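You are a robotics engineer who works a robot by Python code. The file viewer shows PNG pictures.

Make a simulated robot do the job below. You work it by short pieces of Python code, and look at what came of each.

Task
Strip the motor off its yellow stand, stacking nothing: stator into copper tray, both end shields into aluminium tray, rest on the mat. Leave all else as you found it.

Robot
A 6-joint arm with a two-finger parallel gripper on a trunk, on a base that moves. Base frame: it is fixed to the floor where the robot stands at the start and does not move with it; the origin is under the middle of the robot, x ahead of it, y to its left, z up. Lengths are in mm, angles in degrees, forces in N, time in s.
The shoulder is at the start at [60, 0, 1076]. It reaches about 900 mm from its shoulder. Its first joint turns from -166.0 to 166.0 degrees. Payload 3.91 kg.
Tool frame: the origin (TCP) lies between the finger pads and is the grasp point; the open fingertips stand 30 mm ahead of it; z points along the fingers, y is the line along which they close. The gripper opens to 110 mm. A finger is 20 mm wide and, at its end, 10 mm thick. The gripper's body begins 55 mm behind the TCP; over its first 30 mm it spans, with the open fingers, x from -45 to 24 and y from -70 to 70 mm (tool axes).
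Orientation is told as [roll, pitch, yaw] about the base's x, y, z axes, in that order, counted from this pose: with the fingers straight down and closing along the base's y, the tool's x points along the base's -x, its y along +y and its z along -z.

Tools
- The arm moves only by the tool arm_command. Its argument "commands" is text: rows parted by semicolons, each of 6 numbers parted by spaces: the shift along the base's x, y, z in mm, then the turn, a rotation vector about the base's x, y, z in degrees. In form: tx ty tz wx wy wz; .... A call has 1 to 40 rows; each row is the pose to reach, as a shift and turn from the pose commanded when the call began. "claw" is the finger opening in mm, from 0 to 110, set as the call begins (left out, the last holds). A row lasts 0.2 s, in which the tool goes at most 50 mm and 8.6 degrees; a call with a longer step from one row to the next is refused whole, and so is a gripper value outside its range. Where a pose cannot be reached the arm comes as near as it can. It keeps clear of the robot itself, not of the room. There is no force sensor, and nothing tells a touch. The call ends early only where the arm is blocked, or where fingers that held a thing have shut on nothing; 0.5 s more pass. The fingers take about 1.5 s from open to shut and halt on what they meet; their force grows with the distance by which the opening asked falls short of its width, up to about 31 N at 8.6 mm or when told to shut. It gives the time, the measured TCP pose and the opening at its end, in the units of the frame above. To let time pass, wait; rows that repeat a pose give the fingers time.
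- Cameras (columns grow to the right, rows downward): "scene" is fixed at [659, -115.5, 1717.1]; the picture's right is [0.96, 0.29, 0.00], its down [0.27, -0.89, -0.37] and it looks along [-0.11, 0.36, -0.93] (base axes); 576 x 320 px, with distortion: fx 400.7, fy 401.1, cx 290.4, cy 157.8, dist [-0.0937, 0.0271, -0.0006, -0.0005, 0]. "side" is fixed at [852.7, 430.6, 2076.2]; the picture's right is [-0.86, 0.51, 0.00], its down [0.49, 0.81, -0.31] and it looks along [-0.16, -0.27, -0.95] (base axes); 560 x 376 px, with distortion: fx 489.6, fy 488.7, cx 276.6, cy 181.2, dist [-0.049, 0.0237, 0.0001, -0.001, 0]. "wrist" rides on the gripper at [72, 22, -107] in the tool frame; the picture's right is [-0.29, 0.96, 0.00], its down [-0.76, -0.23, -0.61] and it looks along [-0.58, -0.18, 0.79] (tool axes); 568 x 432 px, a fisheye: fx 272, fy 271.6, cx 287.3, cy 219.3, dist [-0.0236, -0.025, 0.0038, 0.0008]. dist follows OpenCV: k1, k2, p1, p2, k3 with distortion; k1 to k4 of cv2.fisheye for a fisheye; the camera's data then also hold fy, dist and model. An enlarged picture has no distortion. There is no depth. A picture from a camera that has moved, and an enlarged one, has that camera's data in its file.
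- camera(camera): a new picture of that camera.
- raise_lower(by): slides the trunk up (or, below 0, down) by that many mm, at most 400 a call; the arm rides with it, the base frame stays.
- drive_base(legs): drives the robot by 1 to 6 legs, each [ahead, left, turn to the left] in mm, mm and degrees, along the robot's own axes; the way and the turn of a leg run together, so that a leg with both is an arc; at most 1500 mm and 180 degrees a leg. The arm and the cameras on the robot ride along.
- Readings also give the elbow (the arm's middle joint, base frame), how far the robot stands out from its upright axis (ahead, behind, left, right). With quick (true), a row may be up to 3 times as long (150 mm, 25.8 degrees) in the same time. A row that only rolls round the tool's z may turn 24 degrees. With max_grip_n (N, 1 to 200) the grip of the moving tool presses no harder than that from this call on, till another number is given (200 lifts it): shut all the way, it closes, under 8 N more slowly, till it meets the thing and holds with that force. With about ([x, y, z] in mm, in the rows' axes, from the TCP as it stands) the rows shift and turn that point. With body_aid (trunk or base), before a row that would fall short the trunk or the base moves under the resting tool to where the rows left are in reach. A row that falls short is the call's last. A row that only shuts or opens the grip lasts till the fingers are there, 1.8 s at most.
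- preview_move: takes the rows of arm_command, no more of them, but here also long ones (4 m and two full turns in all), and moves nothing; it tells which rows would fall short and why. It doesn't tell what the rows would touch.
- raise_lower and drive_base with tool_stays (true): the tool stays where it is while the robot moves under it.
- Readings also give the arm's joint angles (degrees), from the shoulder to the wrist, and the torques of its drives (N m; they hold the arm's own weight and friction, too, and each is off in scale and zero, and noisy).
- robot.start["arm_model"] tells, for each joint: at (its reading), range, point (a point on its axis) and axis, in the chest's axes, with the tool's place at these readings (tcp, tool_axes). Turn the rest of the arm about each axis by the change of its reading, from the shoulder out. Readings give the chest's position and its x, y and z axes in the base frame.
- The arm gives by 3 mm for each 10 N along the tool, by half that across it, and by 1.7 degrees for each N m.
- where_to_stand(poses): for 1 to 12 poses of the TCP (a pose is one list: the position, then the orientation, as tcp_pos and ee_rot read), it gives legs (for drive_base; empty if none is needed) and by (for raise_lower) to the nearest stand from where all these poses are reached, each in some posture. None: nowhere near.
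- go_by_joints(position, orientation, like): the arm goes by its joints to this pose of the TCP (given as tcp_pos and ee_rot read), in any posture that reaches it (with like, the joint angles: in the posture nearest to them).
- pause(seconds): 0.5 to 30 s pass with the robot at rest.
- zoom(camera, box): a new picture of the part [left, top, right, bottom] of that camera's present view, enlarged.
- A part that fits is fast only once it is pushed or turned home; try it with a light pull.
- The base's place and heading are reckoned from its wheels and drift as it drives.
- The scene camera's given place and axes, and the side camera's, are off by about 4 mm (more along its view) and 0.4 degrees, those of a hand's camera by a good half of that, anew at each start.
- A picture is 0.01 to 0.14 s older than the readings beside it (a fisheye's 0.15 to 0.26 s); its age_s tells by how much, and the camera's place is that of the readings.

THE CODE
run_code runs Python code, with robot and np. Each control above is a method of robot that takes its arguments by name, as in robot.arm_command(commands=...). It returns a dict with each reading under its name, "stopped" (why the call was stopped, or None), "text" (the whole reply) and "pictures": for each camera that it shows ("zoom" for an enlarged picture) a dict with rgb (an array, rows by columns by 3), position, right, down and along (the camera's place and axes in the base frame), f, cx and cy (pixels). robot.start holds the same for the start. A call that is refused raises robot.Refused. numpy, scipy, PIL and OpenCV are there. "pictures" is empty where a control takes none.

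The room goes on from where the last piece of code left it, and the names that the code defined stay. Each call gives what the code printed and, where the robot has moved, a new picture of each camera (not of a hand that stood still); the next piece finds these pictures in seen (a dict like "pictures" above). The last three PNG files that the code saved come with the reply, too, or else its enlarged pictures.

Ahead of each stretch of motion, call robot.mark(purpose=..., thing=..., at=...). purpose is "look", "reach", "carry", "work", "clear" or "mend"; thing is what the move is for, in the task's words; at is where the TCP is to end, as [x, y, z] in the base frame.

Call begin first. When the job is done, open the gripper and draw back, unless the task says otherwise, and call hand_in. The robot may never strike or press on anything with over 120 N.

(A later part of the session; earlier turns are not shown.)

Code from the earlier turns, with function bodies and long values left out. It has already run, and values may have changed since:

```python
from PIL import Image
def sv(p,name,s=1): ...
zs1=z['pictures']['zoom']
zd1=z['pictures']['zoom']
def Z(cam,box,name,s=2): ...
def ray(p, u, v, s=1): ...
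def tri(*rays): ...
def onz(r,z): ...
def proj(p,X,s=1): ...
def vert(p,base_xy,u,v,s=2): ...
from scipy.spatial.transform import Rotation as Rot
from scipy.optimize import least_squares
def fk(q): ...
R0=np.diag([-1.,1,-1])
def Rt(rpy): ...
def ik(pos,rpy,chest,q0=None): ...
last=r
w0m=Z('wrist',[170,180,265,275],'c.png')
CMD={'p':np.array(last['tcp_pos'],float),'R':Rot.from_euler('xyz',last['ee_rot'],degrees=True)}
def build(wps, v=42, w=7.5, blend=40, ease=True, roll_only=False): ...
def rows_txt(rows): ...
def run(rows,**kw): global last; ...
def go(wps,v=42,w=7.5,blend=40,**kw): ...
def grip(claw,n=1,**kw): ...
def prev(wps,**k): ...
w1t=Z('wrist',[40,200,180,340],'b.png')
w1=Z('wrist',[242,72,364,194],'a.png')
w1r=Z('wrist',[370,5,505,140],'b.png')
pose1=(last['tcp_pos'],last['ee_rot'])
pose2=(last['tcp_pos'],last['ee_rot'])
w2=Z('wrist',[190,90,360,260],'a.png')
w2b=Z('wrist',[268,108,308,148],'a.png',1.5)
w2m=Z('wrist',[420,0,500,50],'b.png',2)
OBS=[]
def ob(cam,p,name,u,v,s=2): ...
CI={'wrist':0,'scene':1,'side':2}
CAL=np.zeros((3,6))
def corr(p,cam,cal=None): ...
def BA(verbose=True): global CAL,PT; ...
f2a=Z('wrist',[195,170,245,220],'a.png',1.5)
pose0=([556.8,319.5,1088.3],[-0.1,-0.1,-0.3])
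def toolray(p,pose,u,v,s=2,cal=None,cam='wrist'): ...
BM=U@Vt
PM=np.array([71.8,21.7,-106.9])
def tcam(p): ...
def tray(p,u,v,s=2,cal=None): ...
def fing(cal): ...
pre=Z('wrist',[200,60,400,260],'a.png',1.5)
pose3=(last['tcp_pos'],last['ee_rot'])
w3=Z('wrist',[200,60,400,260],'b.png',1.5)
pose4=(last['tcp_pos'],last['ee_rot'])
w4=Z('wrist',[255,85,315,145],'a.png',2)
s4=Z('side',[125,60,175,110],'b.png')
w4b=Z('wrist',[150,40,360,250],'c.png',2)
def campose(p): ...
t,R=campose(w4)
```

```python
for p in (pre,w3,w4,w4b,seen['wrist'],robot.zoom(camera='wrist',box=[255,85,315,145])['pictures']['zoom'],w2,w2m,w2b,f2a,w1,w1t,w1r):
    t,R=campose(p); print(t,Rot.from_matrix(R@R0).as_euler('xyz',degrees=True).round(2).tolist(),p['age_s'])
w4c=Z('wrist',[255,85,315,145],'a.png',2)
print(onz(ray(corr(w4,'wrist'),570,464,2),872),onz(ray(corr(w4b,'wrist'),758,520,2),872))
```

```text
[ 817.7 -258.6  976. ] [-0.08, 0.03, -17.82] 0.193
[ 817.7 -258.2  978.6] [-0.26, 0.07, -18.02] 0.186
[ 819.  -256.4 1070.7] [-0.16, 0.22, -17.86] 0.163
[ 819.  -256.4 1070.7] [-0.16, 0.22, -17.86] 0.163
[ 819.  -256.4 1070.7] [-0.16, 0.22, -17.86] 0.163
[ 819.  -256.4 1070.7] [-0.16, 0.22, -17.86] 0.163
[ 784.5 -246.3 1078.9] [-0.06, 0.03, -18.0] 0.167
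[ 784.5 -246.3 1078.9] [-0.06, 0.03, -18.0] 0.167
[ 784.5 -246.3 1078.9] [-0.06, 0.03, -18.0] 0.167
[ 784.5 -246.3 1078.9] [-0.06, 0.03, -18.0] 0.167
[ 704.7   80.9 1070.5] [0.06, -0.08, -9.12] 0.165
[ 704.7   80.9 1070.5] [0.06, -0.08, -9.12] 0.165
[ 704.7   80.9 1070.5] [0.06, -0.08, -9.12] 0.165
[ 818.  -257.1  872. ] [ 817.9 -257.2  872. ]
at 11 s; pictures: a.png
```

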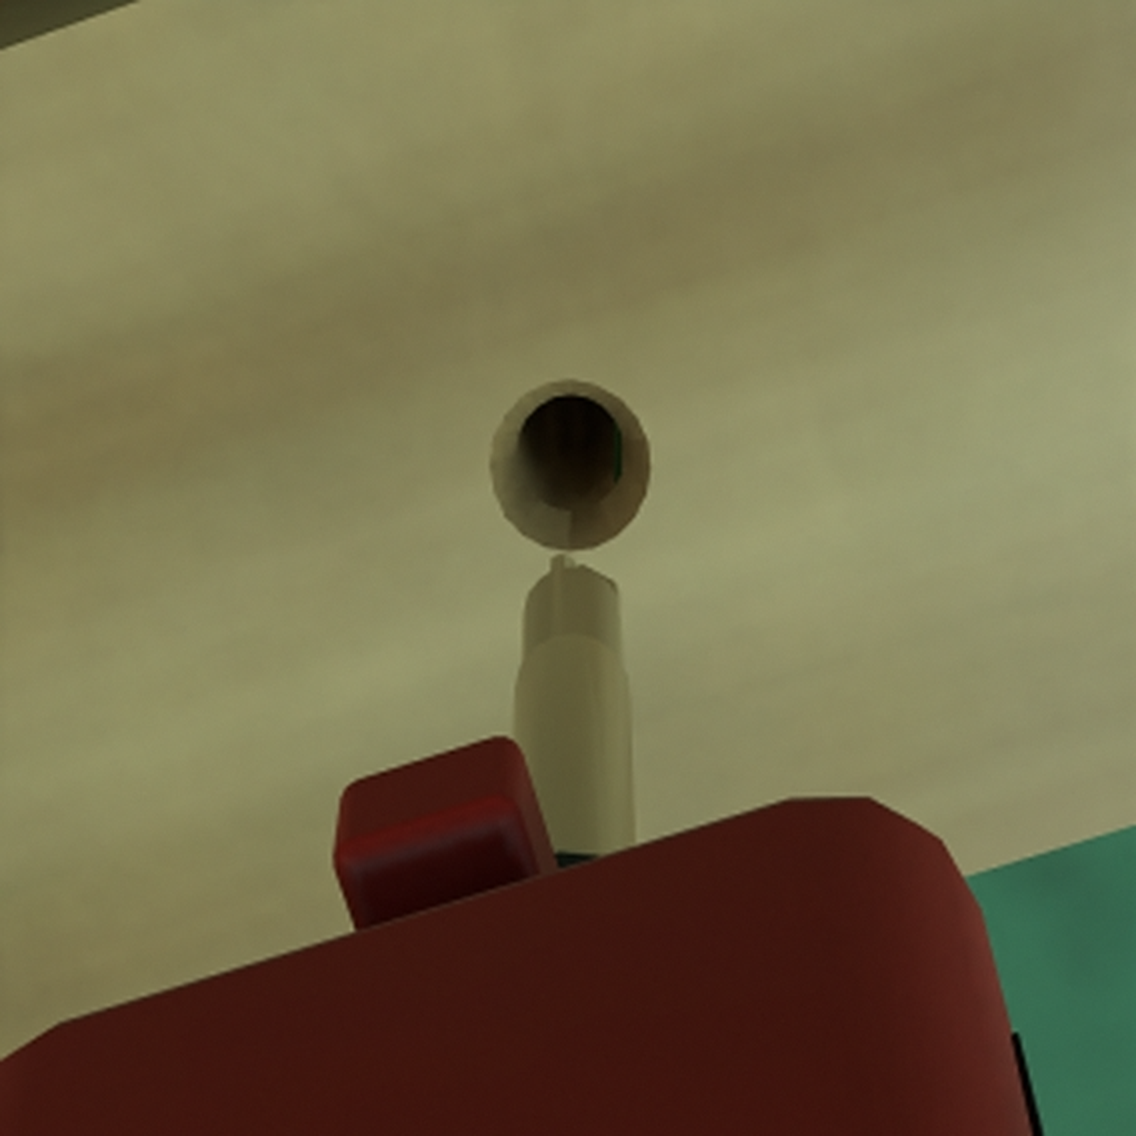

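```python
def pkey(p): return tuple(np.round(p['position'],1))
READ={}
for p,ps in [(w0m,pose0),(w1,pose1),(w2,pose2),(pre,([817.4,-258.4,977.4],[-0.1,0,-18.0])),(w3,pose3),(w4,pose4)]: READ[pkey(p)]=ps
POSE={}
def pose0_of(p):
    t,R=campose(p); k=pkey(p); R=Rot.from_matrix(R)
    if k in READ:
        t=(t+np.array(READ[k][0]))/2; R=Rot.concatenate([R,Rot.from_matrix(Rt(READ[k][1]))]).mean()
    return t,R.as_matrix()
def pose_of(p): return POSE.get(pkey(p)) or pose0_of(p)
def wcam(p,pose=None):
    t,R=pose or pose_of(p); q=corr(tcam(p),'wrist'); q['position']=t+R@q['position']
    for k in ('right','down','along'): q[k]=R@q[k]
    return q
def camof(p):
    if abs(p['position'][2]-1717.1)<1: return 'scene'
    if abs(p['position'][2]-2076.2)<1: return 'side'
    return 'wrist'
def C(p): return wcam(p) if camof(p)=='wrist' else corr(p,camof(p))
def RY(p,u,v,s=2): return ray(C(p),u,v,s)
_Z=Z
def Z(cam,box,name=None,s=2):
    z=robot.zoom(camera=cam,box=[int(round(b)) for b in box])['pictures']['zoom']
    if name: sv(z,name,s)
    if cam=='wrist': READ.setdefault(pkey(z),(last['tcp_pos'],last['ee_rot']))
    return z
def BA(show=None):
    global CAL,PT
    cnt={}
    for o in OBS: cnt.setdefault(o[2],set()).add(pkey(o[1]))
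    O=[o for o in OBS if len(cnt[o[2]])>1]
    names=sorted({o[2] for o in O}); keys=[];P0=[]
    for o in O:
        if o[0]=='wrist' and pkey(o[1]) not in keys: keys.append(pkey(o[1]));P0.append(pose0_of(o[1]))
    X0=np.array([tri(*[ray(o[1],*o[3:]) for o in O if o[2]==n])[0] for n in names])
    def dc(p,u,v,s):
        d=np.array([((u+.5)/s-.5-p['cx'])/p['f'],((v+.5)/s-.5-p['cy'])/p['f'],1]); return d/np.linalg.norm(d)
    D=np.array([dc(o[1],*o[3:]) for o in O]); ni=np.array([names.index(o[2]) for o in O])
    ci=np.array([keys.index(pkey(o[1]))+2 if o[0]=='wrist' else CI[o[0]]-1 for o in O]); K=len(keys)
    sg=np.array([np.hypot(0.1,np.linalg.norm(X0[n]-o[1]['position'])*1.5/o[5]/o[1]['f']) for o,n in zip(O,ni)])
    def f(x,ret=False):
        cal=x[:18].reshape(3,6); dp=x[18:18+6*K].reshape(K,6); X=x[18+6*K:].reshape(-1,3)
        cams=[corr(zs1,'scene',cal),corr(zd1,'side',cal)]; q=corr(tcam(w1),'wrist',cal)
        Os=[c['position'] for c in cams];Bs=[np.array([c['right'],c['down'],c['along']]).T for c in cams]
        Bq=np.array([q['right'],q['down'],q['along']]).T; dR=Rot.from_rotvec(np.radians(dp[:,3:])).as_matrix(); ps=[]
        for k in range(K):
            R=dR[k]@P0[k][1]; t=P0[k][0]+dp[k,:3]; ps.append((t,R)); Os.append(t+R@q['position']);Bs.append(R@Bq)
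        Os=np.array(Os);Bs=np.array(Bs)
        e=np.cross(X[ni]-Os[ci],np.einsum('nij,nj->ni',Bs[ci],D))
        if ret: return e,ps
        return np.r_[(e/sg[:,None]).ravel(),cal[0,:3]/2.5,cal[0,3:]/.25,(cal[1:,:3]/[4,4,7]).ravel(),cal[1:,3:].ravel()/.4,dp[:,:3].ravel()/.4,dp[:,3:].ravel()/.08,fing(cal)]
    s=least_squares(f,np.r_[CAL.ravel(),np.zeros(6*K),X0.ravel()],loss='soft_l1',f_scale=2)
    CAL=s.x[:18].reshape(3,6); PT=dict(zip(names,s.x[18+6*K:].reshape(-1,3))); e,ps=f(s.x,True); POSE.update(zip(keys,ps))
    print('cal',np.round(CAL,2).tolist()); print('dp',np.round(s.x[18:18+6*K].reshape(K,6),2).tolist())
    print('bad',[(o[0],o[2],round(float(np.linalg.norm(x)),1)) for o,x,g in zip(O,e,sg) if np.linalg.norm(x)>2.5*g])
    for n in (show or names): print(n,PT[n])
BA()
t,R=pose_of(w4); TIP=R.T@(PT['tip4']-t); print(t,Rot.from_matrix(R@R0).as_euler('xyz',degrees=True).round(2).tolist(),TIP)
```

```text
cal [[0.4, 1.03, -2.28, -0.06, 0.34, 0.13], [2.89, 1.2, 3.95, -0.02, -0.05, -0.59], [0.49, 3.25, 3.46, 0.21, 0.12, -0.34]]
dp [[-0.12, -0.15, -0.25, 0.06, 0.04, 0.02], [0.07, 0.16, 0.09, -0.04, -0.01, 0.01], [0.38, 0.08, 0.04, 0.01, -0.05, 0.02], [-0.44, -0.97, -0.08, -0.05, -0.0, -0.03], [0.37, 0.31, 0.33, 0.03, -0.03, -0.03], [-0.29, 0.21, -0.08, 0.01, 0.03, 0.01]]
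bad []
blk1 [ 742.  -380.4  870.1]
blk1b [ 741.8 -378.2  801.7]
blk2 [ 799.4 -198.3  870. ]
blk2b [ 799.  -198.5  802. ]
blk3 [ 866.1 -219.6  870.6]
matc [576.7 401.8 801.2]
matc2 [ 592.  -573.5  797.4]
pin+ [737.7 155.3 842. ]
pin- [740.   19.  841.7]
rhole [ 817.1 -259.2  869.7]
rtop [ 818.8 -259.8 1026.1]
sA [696.3 128.7 896. ]
sB [780.6 130.1 894.7]
sC [781.9  46.  894.9]
sD [697.8  44.6 895.3]
shaft [739.2  87.5 934.9]
tip4 [ 816.8 -258.8  896.7]
wb [599.9 484.2 804.4]
wg [765.1 485.7 805.9]
wr [709.8 485.1 805.1]
wy [655.4 484.  805.6]
yhole [ 790.6 -339.   871. ]
ytop [ 791.8 -341.5  997. ]
[ 818.1 -258.1 1070.8] [-0.27, 0.29, -17.91] [  0.1  -0.2 174.2]
at 11 s; pictures: none, as the robot has not moved
```

```python
robot.mark(purpose='carry',thing='screwdriver',at=[782,46,1079])
go([([800,-110,1095],None),([782,46,1092],None),([782,46,1079],None)],blend=12)
w5=Z('wrist',[255,85,315,145],'a.png',2)
u,v=proj(dict(robot.start['pictures']['side']),PT['sC'])
s5=Z('side',[u-25,v-28,u+25,v+14],'b.png')
w5b=Z('wrist',[235,15,395,175],'c.png',2)
```

```text
t 14.4 cmd [ 782.   46. 1079.] [  0.    0.  -17.8] got [781.6, 46.6, 1080.0] [-0.3, 0.4, -17.9] grip 42.1 stopped None 
  q [1.2, 29.2, 0.0, 77.0, -0.1, 74.0, 16.5] tau [-0.37, -14.92, -0.68, -8.88, 0.06, -0.17, 0.21] chest [257.1, 59.0, 1076.1]
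at 14 s; pictures: scene, wrist, side, a.png, b.png, c.png
```

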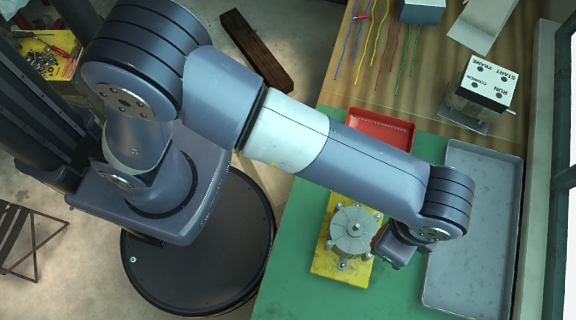

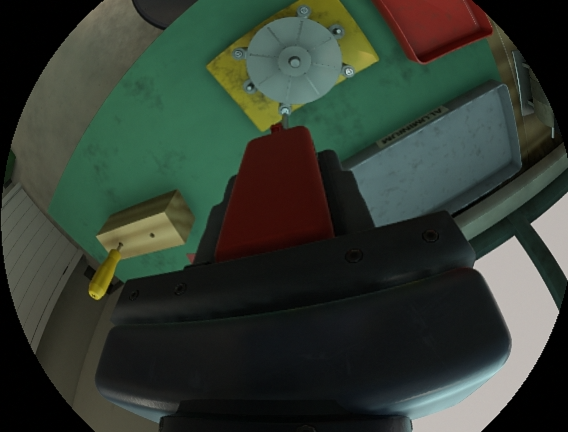

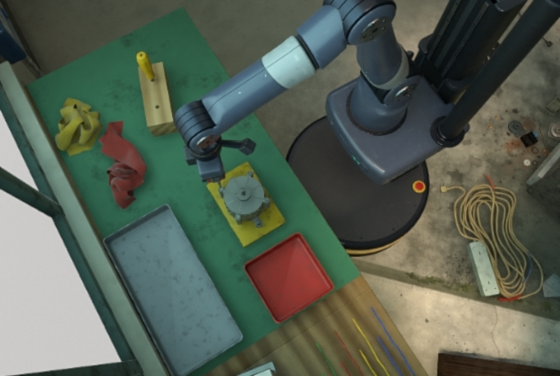

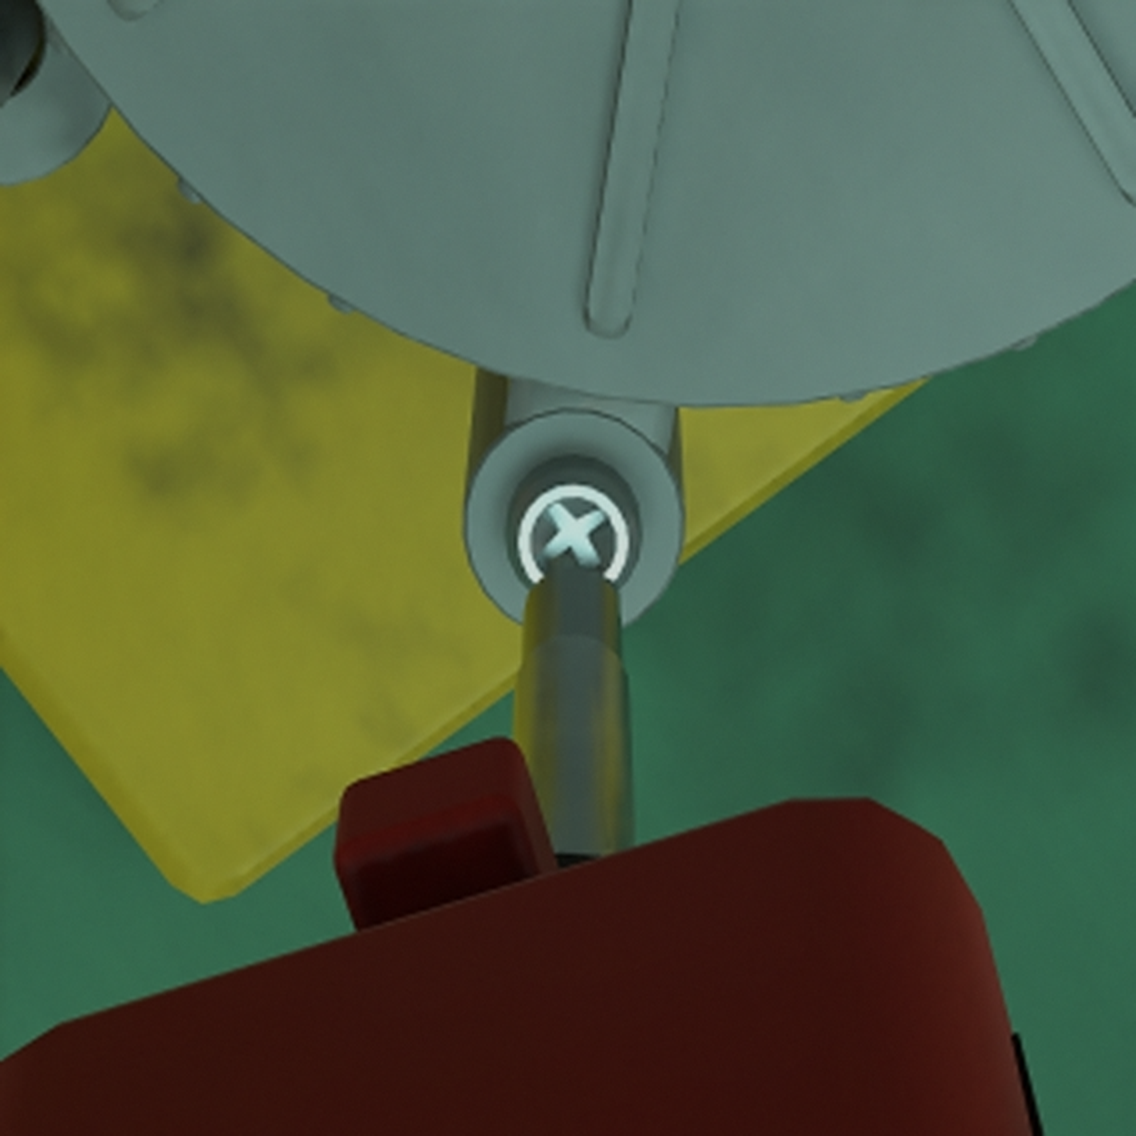

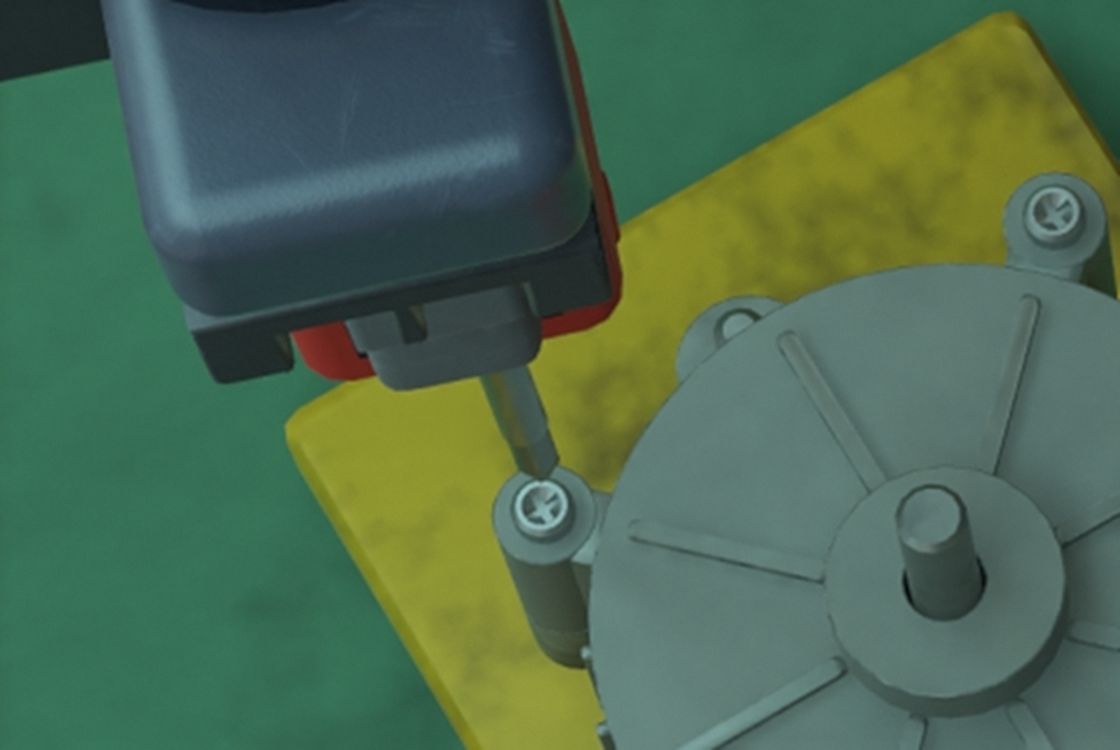

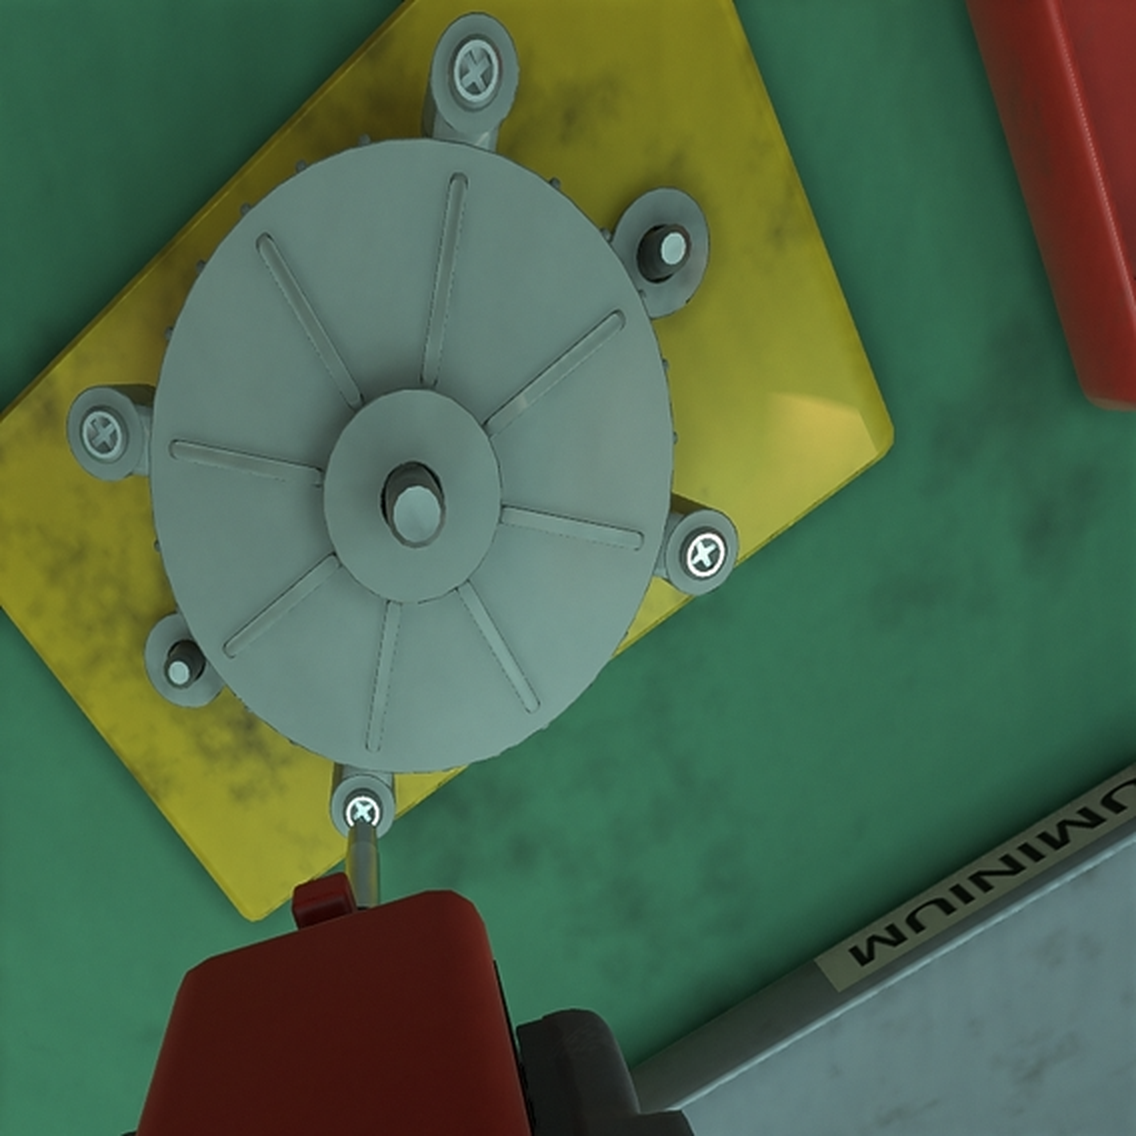

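```python
for k,q in {'sA':(476,73),'sB':(705,554),'sD':(101,434),'shaft':(415,514),'pin+':(673,248),'pin-':(179,671)}.items(): ob('wrist',w5b,k,*q)
ob('wrist',w5,'sC',574,540); ob('side',s5,'sC',541.5,507); ob('side',s5,'sD',1053.5,211.5); ob('side',s5,'shaft',931,515)
ob('wrist',w5,'tip5',570,561); ob('side',s5,'tip5',542,479)
BA(['sA','sB','sC','sD','shaft','pin+','pin-','tip5','tip4','rhole'])
t,R=pose_of(w5); print(t,R.T@(PT['tip5']-t)); print(PT['sC']-PT['tip5'])
t,R=pose_of(w4); print(t,R.T@(PT['tip4']-t))
```

```text
cal [[0.5, 1.09, -2.3, -0.04, 0.31, 0.12], [2.79, 1.99, 4.88, -0.0, -0.04, -0.6], [0.05, 3.59, 4.43, 0.23, 0.13, -0.33]]
dp [[-0.09, -0.4, -0.48, 0.05, 0.03, 0.02], [0.05, 0.1, 0.06, -0.04, -0.0, 0.02], [0.38, 0.08, 0.0, -0.0, -0.05, 0.02], [-0.46, -0.99, -0.09, -0.05, -0.0, -0.03], [0.32, 0.28, 0.33, 0.02, -0.02, -0.03], [-0.34, 0.18, -0.09, 0.01, 0.03, 0.02], [0.07, 0.38, 0.28, 0.03, -0.0, -0.02]]
bad []
sA [696.4 128.3 895.2]
sB [780.5 129.7 894.7]
sC [781.8  45.8 894.8]
sD [697.8  44.2 894.9]
shaft [739.2  87.1 934.7]
pin+ [737.7 155.  841.7]
pin- [739.9  18.9 841.7]
tip5 [780.4  46.5 906.6]
tip4 [ 816.7 -258.8  896.8]
rhole [ 816.9 -259.2  869.8]
[ 782.    47.1 1079.9] [  0.5  -0.2 173.3]
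[  1.5  -0.8 -11.9]
[ 818.1 -258.2 1070.8] [  0.3  -0.2 174. ]
at 14 s; pictures: none, as the robot has not moved
```

```python
ORI=[0.3,-0.4,-17.8]
def sidebox(X,hw=25,up=28,dn=14):
    u,v=proj(dict(robot.start['pictures']['side']),X); return [u-hw,v-up,u+hw,v+dn]
robot.mark(purpose='work',thing='screw',at=[782.3,44.3,1061])
go([([782.3,44.3,1073],ORI),([782.3,44.3,1061],ORI)],v=5,blend=2)
w6=Z('wrist',[255,85,315,145],'a.png',2)
s6=Z('side',sidebox(PT['sC']),'b.png')
r=robot.camera(camera='wrist'); print(r['text'])
```

```text
t 15.5 cmd [ 782.3   44.3 1061. ] [  0.3  -0.4 -17.8] got [782.1, 43.4, 1064.1] [0.0, -0.1, -18.0] grip 42.1 stopped None 
  q [1.6, 30.0, 0.0, 78.7, 0.0, 71.2, 16.1] tau [-0.86, -11.95, -0.64, -5.95, 0.08, -0.37, 0.23] chest [256.7, 59.0, 1076.4]
taken
at 16 s; pictures: scene, wrist, side, a.png, b.png
```

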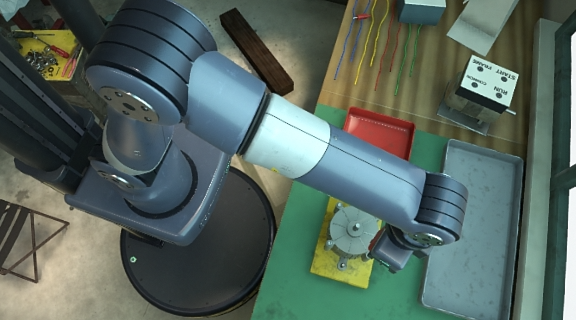

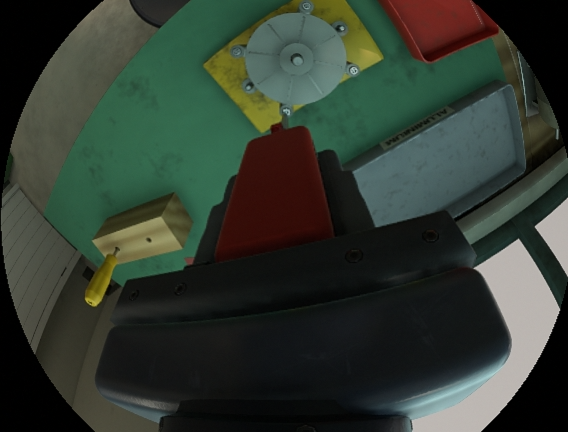

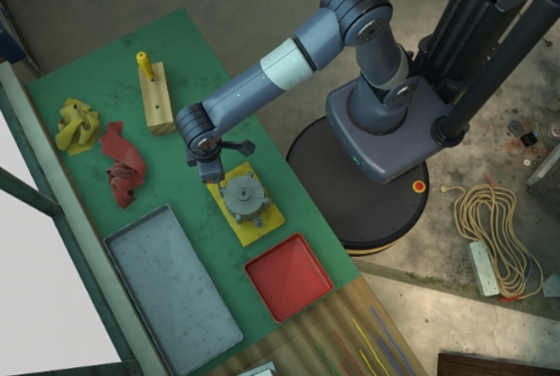

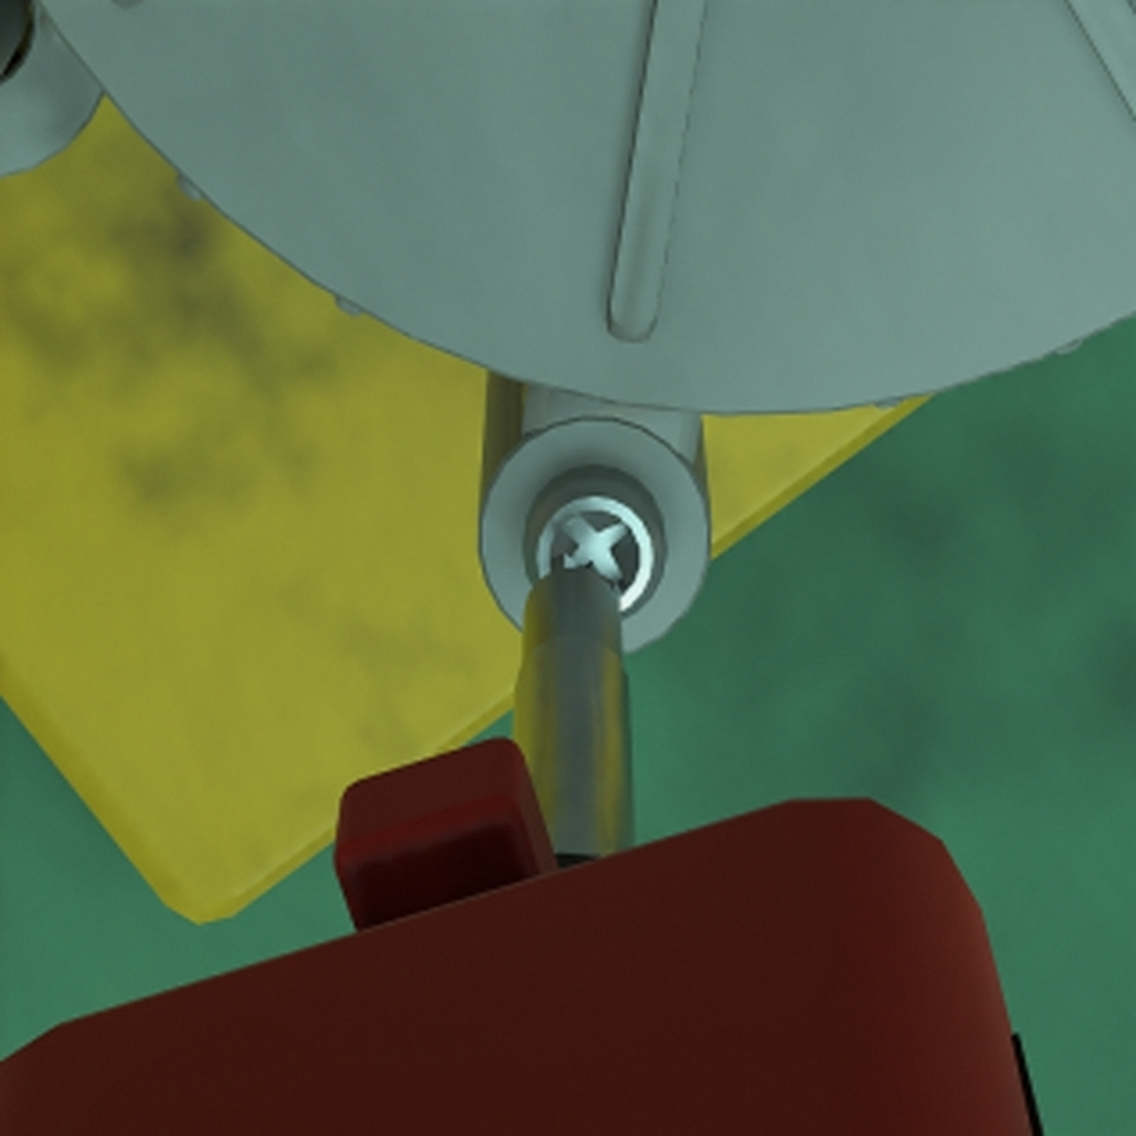

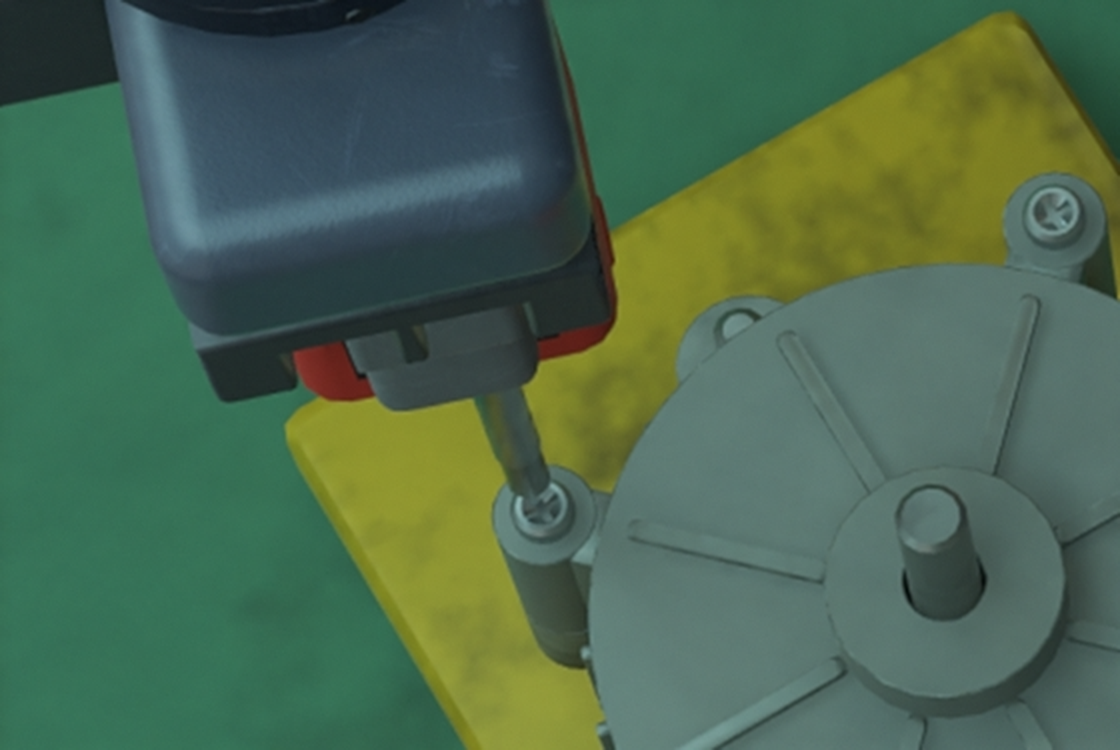

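```python
X,e=tri(RY(w6,570,561),RY(s6,539,502)); t,R=pose_of(w6); print(X,e,t,t+R@np.array([.4,-.2,173.6]),PT['sC'])
for zt_ in (168,169.5,171): print(zt_,onz(tray(w6,595,554),zt_))
print(onz(tray(w6,572,561),173.6), onz(tray(w6,572,556),173.6),w6['f'])
for z_ in (160,165,170,173.6,176): print(z_,proj(corr(tcam(w6),'wrist'),[.4,-.2,z_],2))
def crop(p,box,name,k=8):
    im=Image.fromarray(p['rgb']).crop([b//2 for b in box]); im.resize((im.width*k,im.height*k),Image.BICUBIC).save(name)
crop(w6,[470,430,730,690],'a.png',6); crop(s6,[470,420,620,570],'b.png',10); crop(s4,[560,540,680,660],'c.png',12)
```

```text
[781.7  43.7 891.3] [0.34017474364915967, 0.34017474364929456] [ 782.2   43.5 1064.5] [782.1  43.3 890.9] [781.8  45.8 894.8]
168 [  1.9   1.9 168. ]
169.5 [  1.5   1.8 169.5]
171 [  1.1   1.7 171. ]
[  0.5  -0.1 173.6] [  0.7   0.  173.6] 2118.9
160 (np.float64(569.658159310152), np.float64(624.3294487523931))
165 (np.float64(569.7978799109887), np.float64(601.0344665336254))
170 (np.float64(569.9334544995236), np.float64(578.4307301460124))
173.6 (np.float64(570.0286034999982), np.float64(562.5669687470843))
176 (np.float64(570.0909265575391), np.float64(552.1761279652744))
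at 16 s; pictures: a.png, b.png, c.png
```

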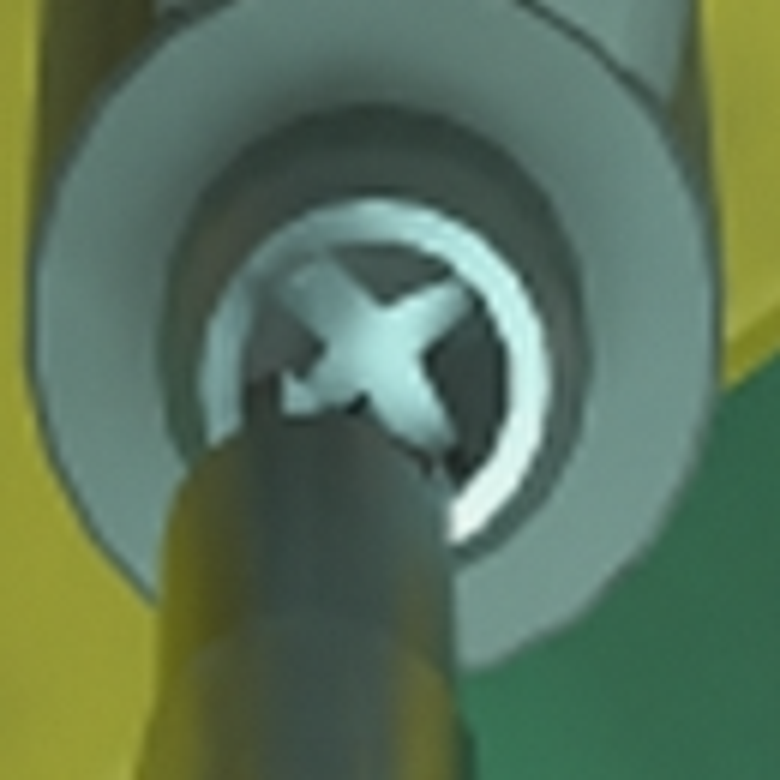

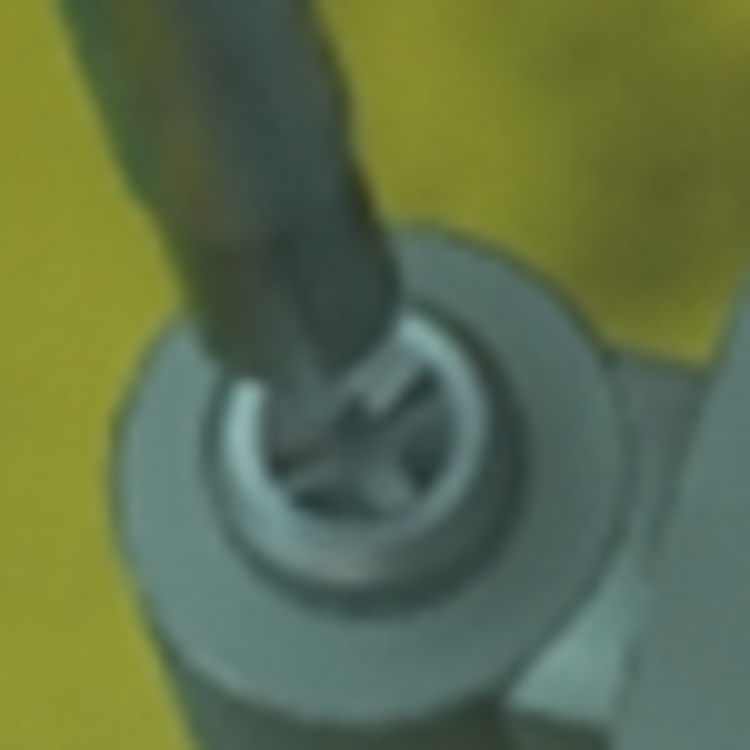

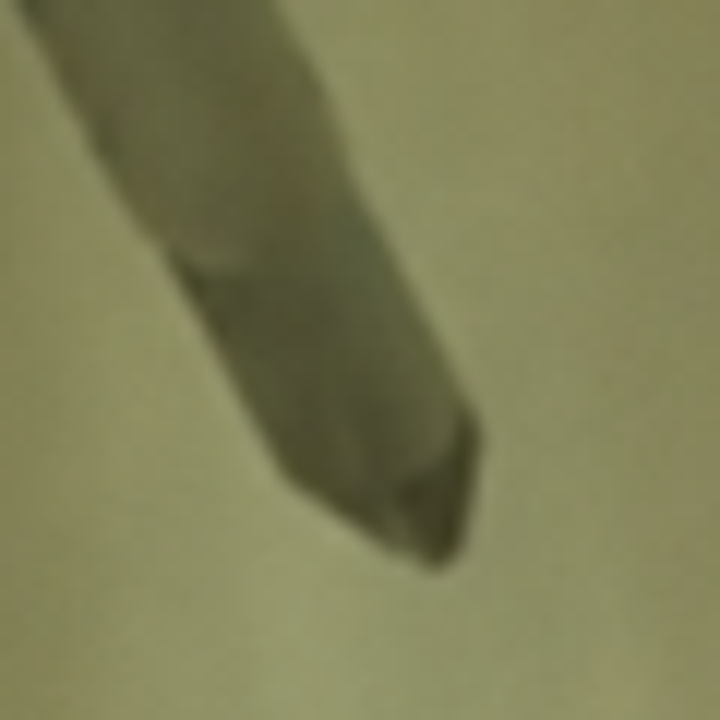

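```python
for w_,s_,q in [(w4,s4,(633,633)),(w5,s5,(542,479))]:
    t,R=pose_of(w_)
    for v_ in (550,561,572,584,595):
        X,e=tri(RY(w_,572,v_),RY(s_,*q)); print(v_,R.T@(X-t),np.round(e,2).tolist())
print(onz(RY(s6,538,500),892),onz(RY(s6,541.5,507),894.8))
```

```text
550 [  0.3  -0.  174.1] [0.66, 0.66]
561 [ -0.   -0.2 174.1] [0.34, 0.34]
572 [ -0.4  -0.3 174.2] [0.02, 0.02]
584 [ -0.7  -0.4 174.2] [0.34, 0.34]
595 [ -1.   -0.6 174.2] [0.66, 0.66]
550 [  0.7  -0.2 173.7] [0.52, 0.52]
561 [  0.5  -0.1 172.9] [0.22, 0.22]
572 [  0.3  -0.1 172.1] [0.08, 0.08]
584 [  0.1  -0.  171.2] [0.41, 0.41]
595 [ -0.1   0.1 170.3] [0.7, 0.7]
[781.6  43.9 892. ] [781.8  46.  894.8]
at 16 s; pictures: none, as the robot has not moved
```

```python
robot.mark(purpose='work',thing='screw',at=[781.8,46.3,1058])
run([(np.array([781.8,46.3,1061.5]),CMD['R']),(np.array([781.8,46.3,1060]),CMD['R']),(np.array([781.8,46.3,1058]),CMD['R'])])
w7=Z('wrist',[255,85,315,145],'a.png',2)
s7=Z('side',sidebox(PT['sC']),'b.png')
print(campose(w7)[0]); print(campose(robot.camera(camera='wrist')['pictures']['wrist'])[0])
```

```text
t 16.3 cmd [ 781.8   46.3 1058. ] [  0.3  -0.4 -17.8] got [783.0, 45.2, 1061.7] [0.0, -0.2, -18.0] grip 42.1 stopped None 
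  q [1.4, 30.0, 0.0, 79.1, 0.0, 70.6, 16.4] tau [-1.29, -10.44, -0.86, -5.7, 0.0, -0.31, 0.25] chest [256.7, 59.0, 1076.3]
[ 781.4   46.7 1063.6]
[ 781.6   46.2 1063.2]
at 19 s; pictures: scene, wrist, side, a.png, b.png
```

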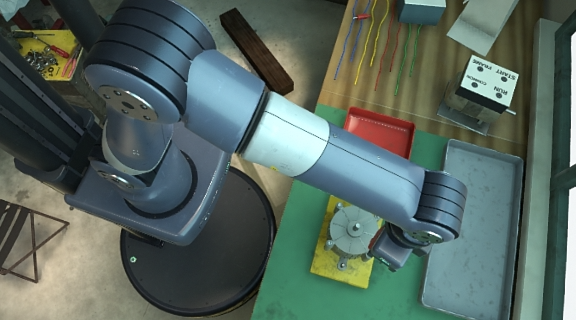

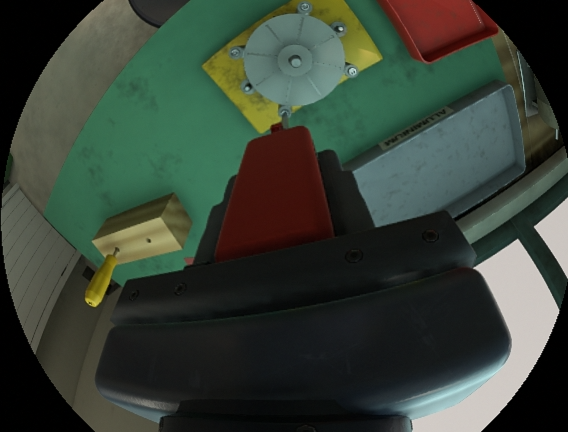

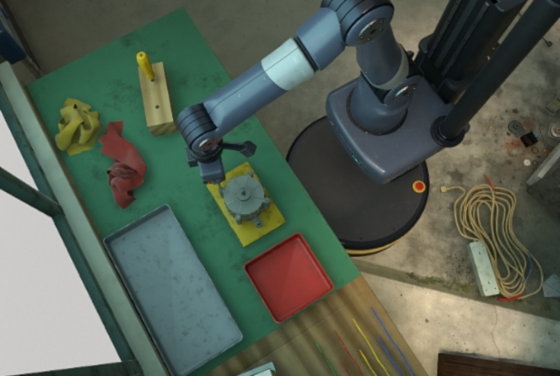

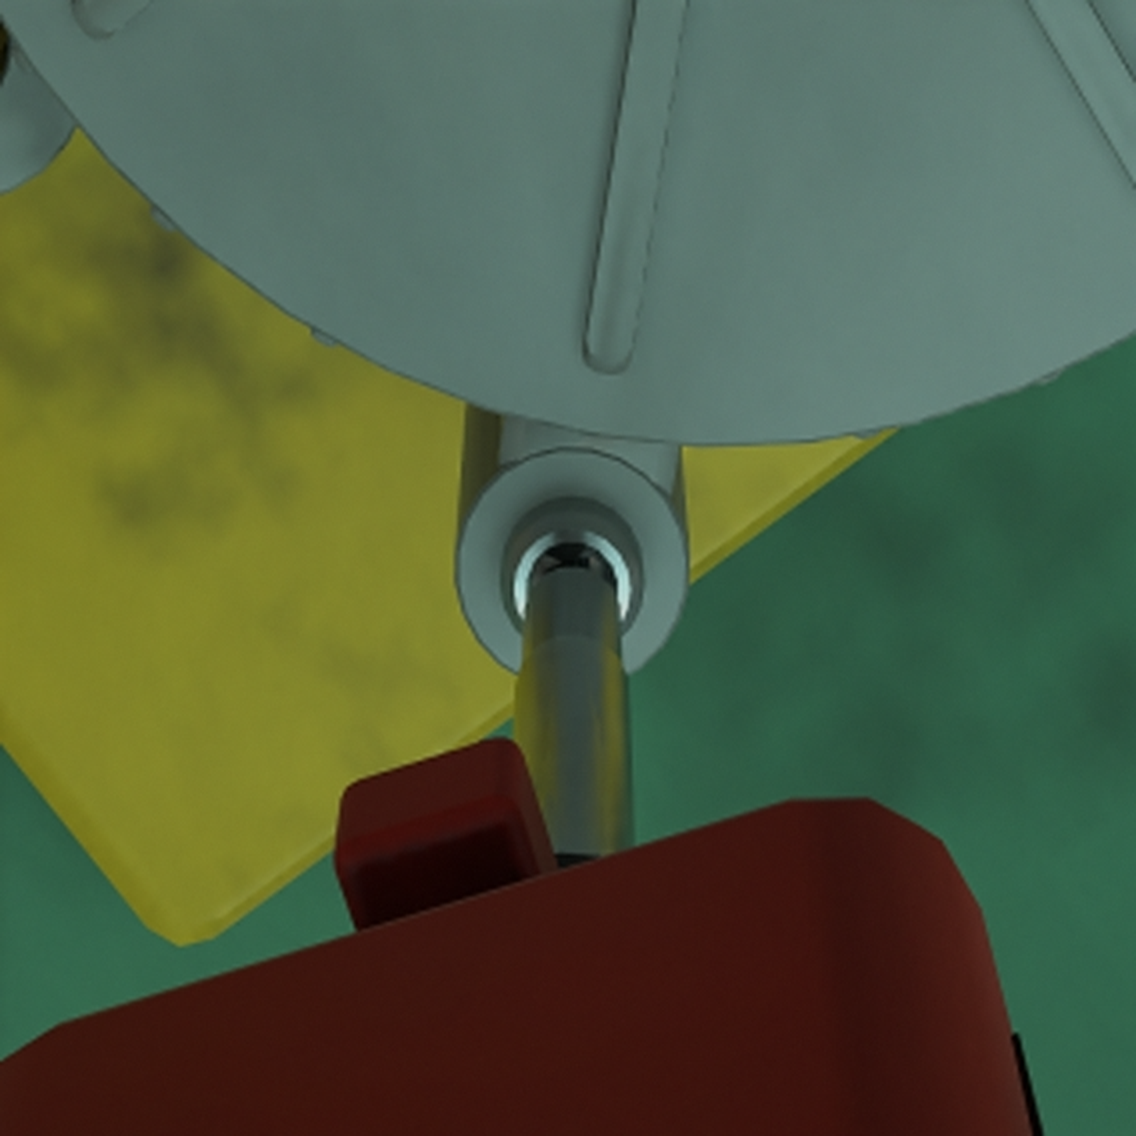

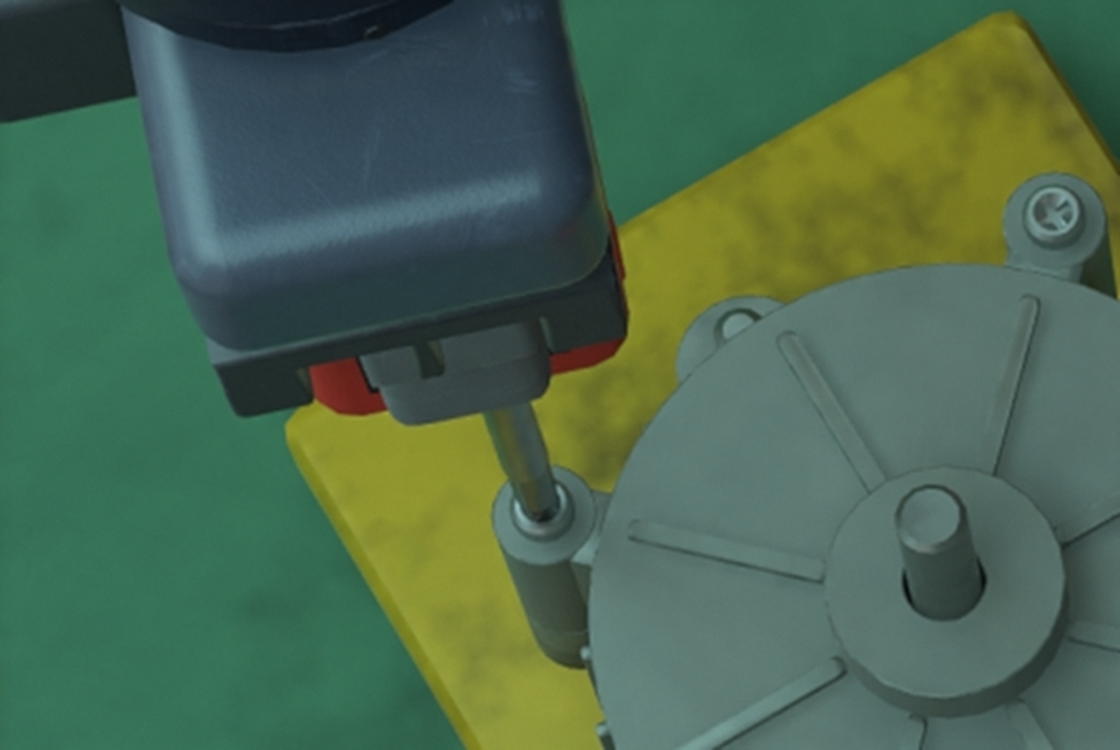

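```python
w8=Z('wrist',[255,85,315,145])
s8=Z('side',sidebox(PT['sC']))
print(campose(w8)[0])
def strip(items,name,k=4):
    ims=[Image.fromarray(p['rgb']).crop([b//2 for b in box]) for p,box in items]
    W=sum(i.width for i in ims);H=max(i.height for i in ims); o=Image.new('RGB',(W,H));x=0
    for i in ims:o.paste(i,(x,0));x+=i.width
    o.resize((int(W*k),int(H*k)),Image.BICUBIC).save(name)
strip([(w,[440,420,720,720]) for w in (w6,w7,w8)],'a.png',3.5)
strip([(w,[470,420,620,600]) for w in (s6,s7,s8)],'b.png',6)
```

```text
[ 780.6   47.  1066. ]
at 24 s; pictures: a.png, b.png
```

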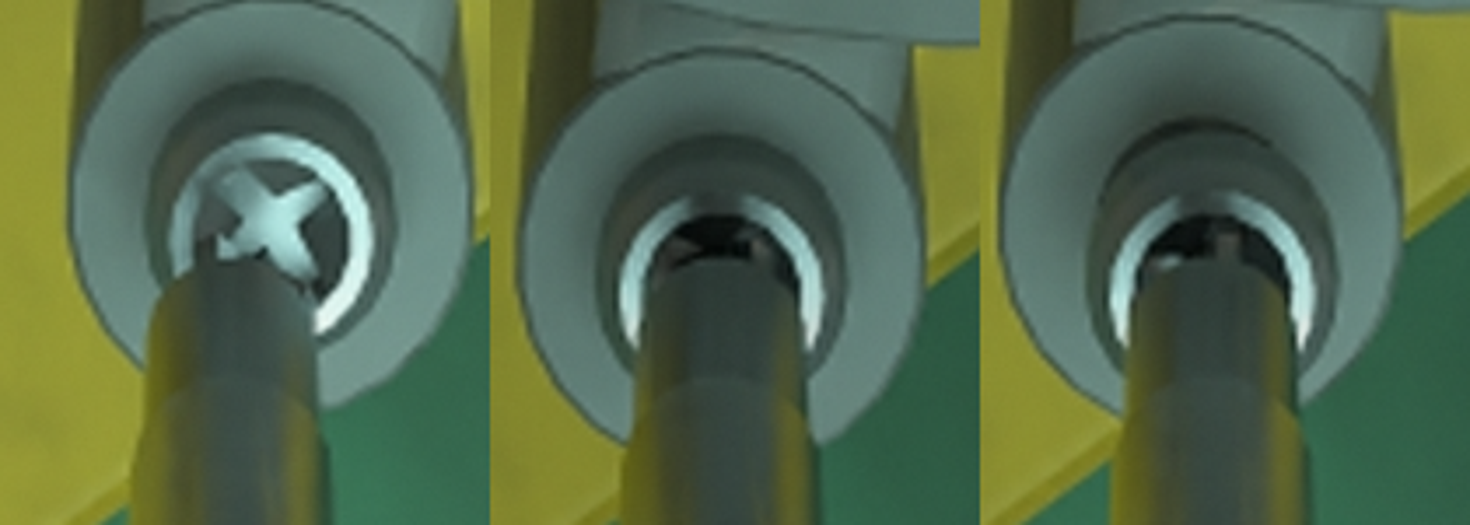

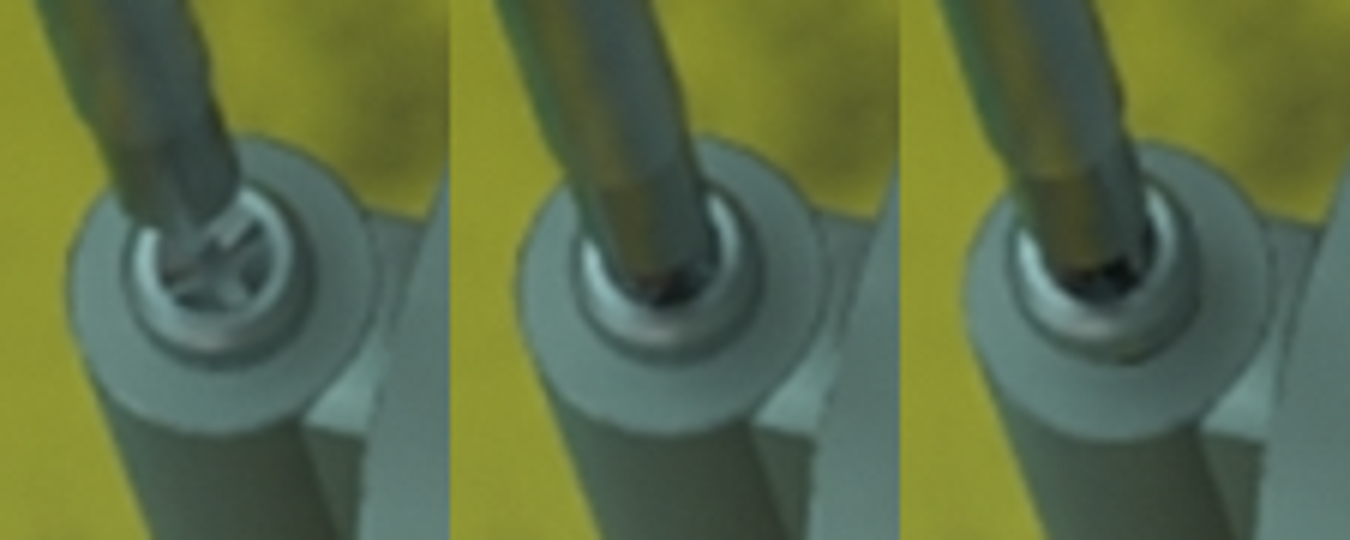

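```python
import cv2
def gray(p): return cv2.cvtColor(p['rgb'],cv2.COLOR_RGB2GRAY).astype(np.float32)
def shift(ref,p,box=(200,100,450,218),m=60):
    a=gray(ref);b=gray(p); T=a[box[1]:box[3],box[0]:box[2]]
    y0=max(0,box[1]-m); S=b[y0:box[3]+m,box[0]-20:box[2]+20]
    r=cv2.matchTemplate(S,T,cv2.TM_CCOEFF_NORMED); y,x=np.unravel_index(r.argmax(),r.shape)
    dy=0.5*(r[y-1,x]-r[y+1,x])/(r[y-1,x]-2*r[y,x]+r[y+1,x]) if 0<y<r.shape[0]-1 else 0
    return 2*(x-20),round(2*float(y+dy+y0-box[1]),1),round(float(r.max()),2)
WB=[255,85,315,145]
w9=Z('wrist',WB); print(shift(w7,w8),shift(w7,w9),campose(w9)[0])
rise=-shift(w7,w9)[1]/4.5
zc_=1058+min(rise,10)
robot.mark(purpose='work',thing='screw',at=[781.8,46.3,zc_])
go([([781.8,46.3,zc_],None)],v=1.6)
w10=Z('wrist',WB); print(shift(w7,w10),campose(w10)[0])
strip([(w,[440,380,720,720]) for w in (w8,w9,w10)],'a.png',3.5)
```

```text
(np.int64(-6), -19.6, 0.97) (np.int64(-6), -19.4, 0.97) [ 780.6   47.  1066. ]
t 29.7 cmd [ 781.8   46.3 1062.3] [  0.3  -0.4 -17.8] got [781.3, 44.7, 1065.6] [0.2, -0.4, -17.7] grip 42.1 stopped None 
  q [1.5, 29.6, 0.0, 79.0, 0.2, 70.9, 15.9] tau [-0.49, -11.04, -0.72, -6.17, -0.1, -0.23, 0.24] chest [256.7, 59.0, 1076.0]
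(np.int64(-6), -19.5, 0.97) [ 781.8   45.5 1064.9]
at 31 s; pictures: scene, wrist, side, a.png
```

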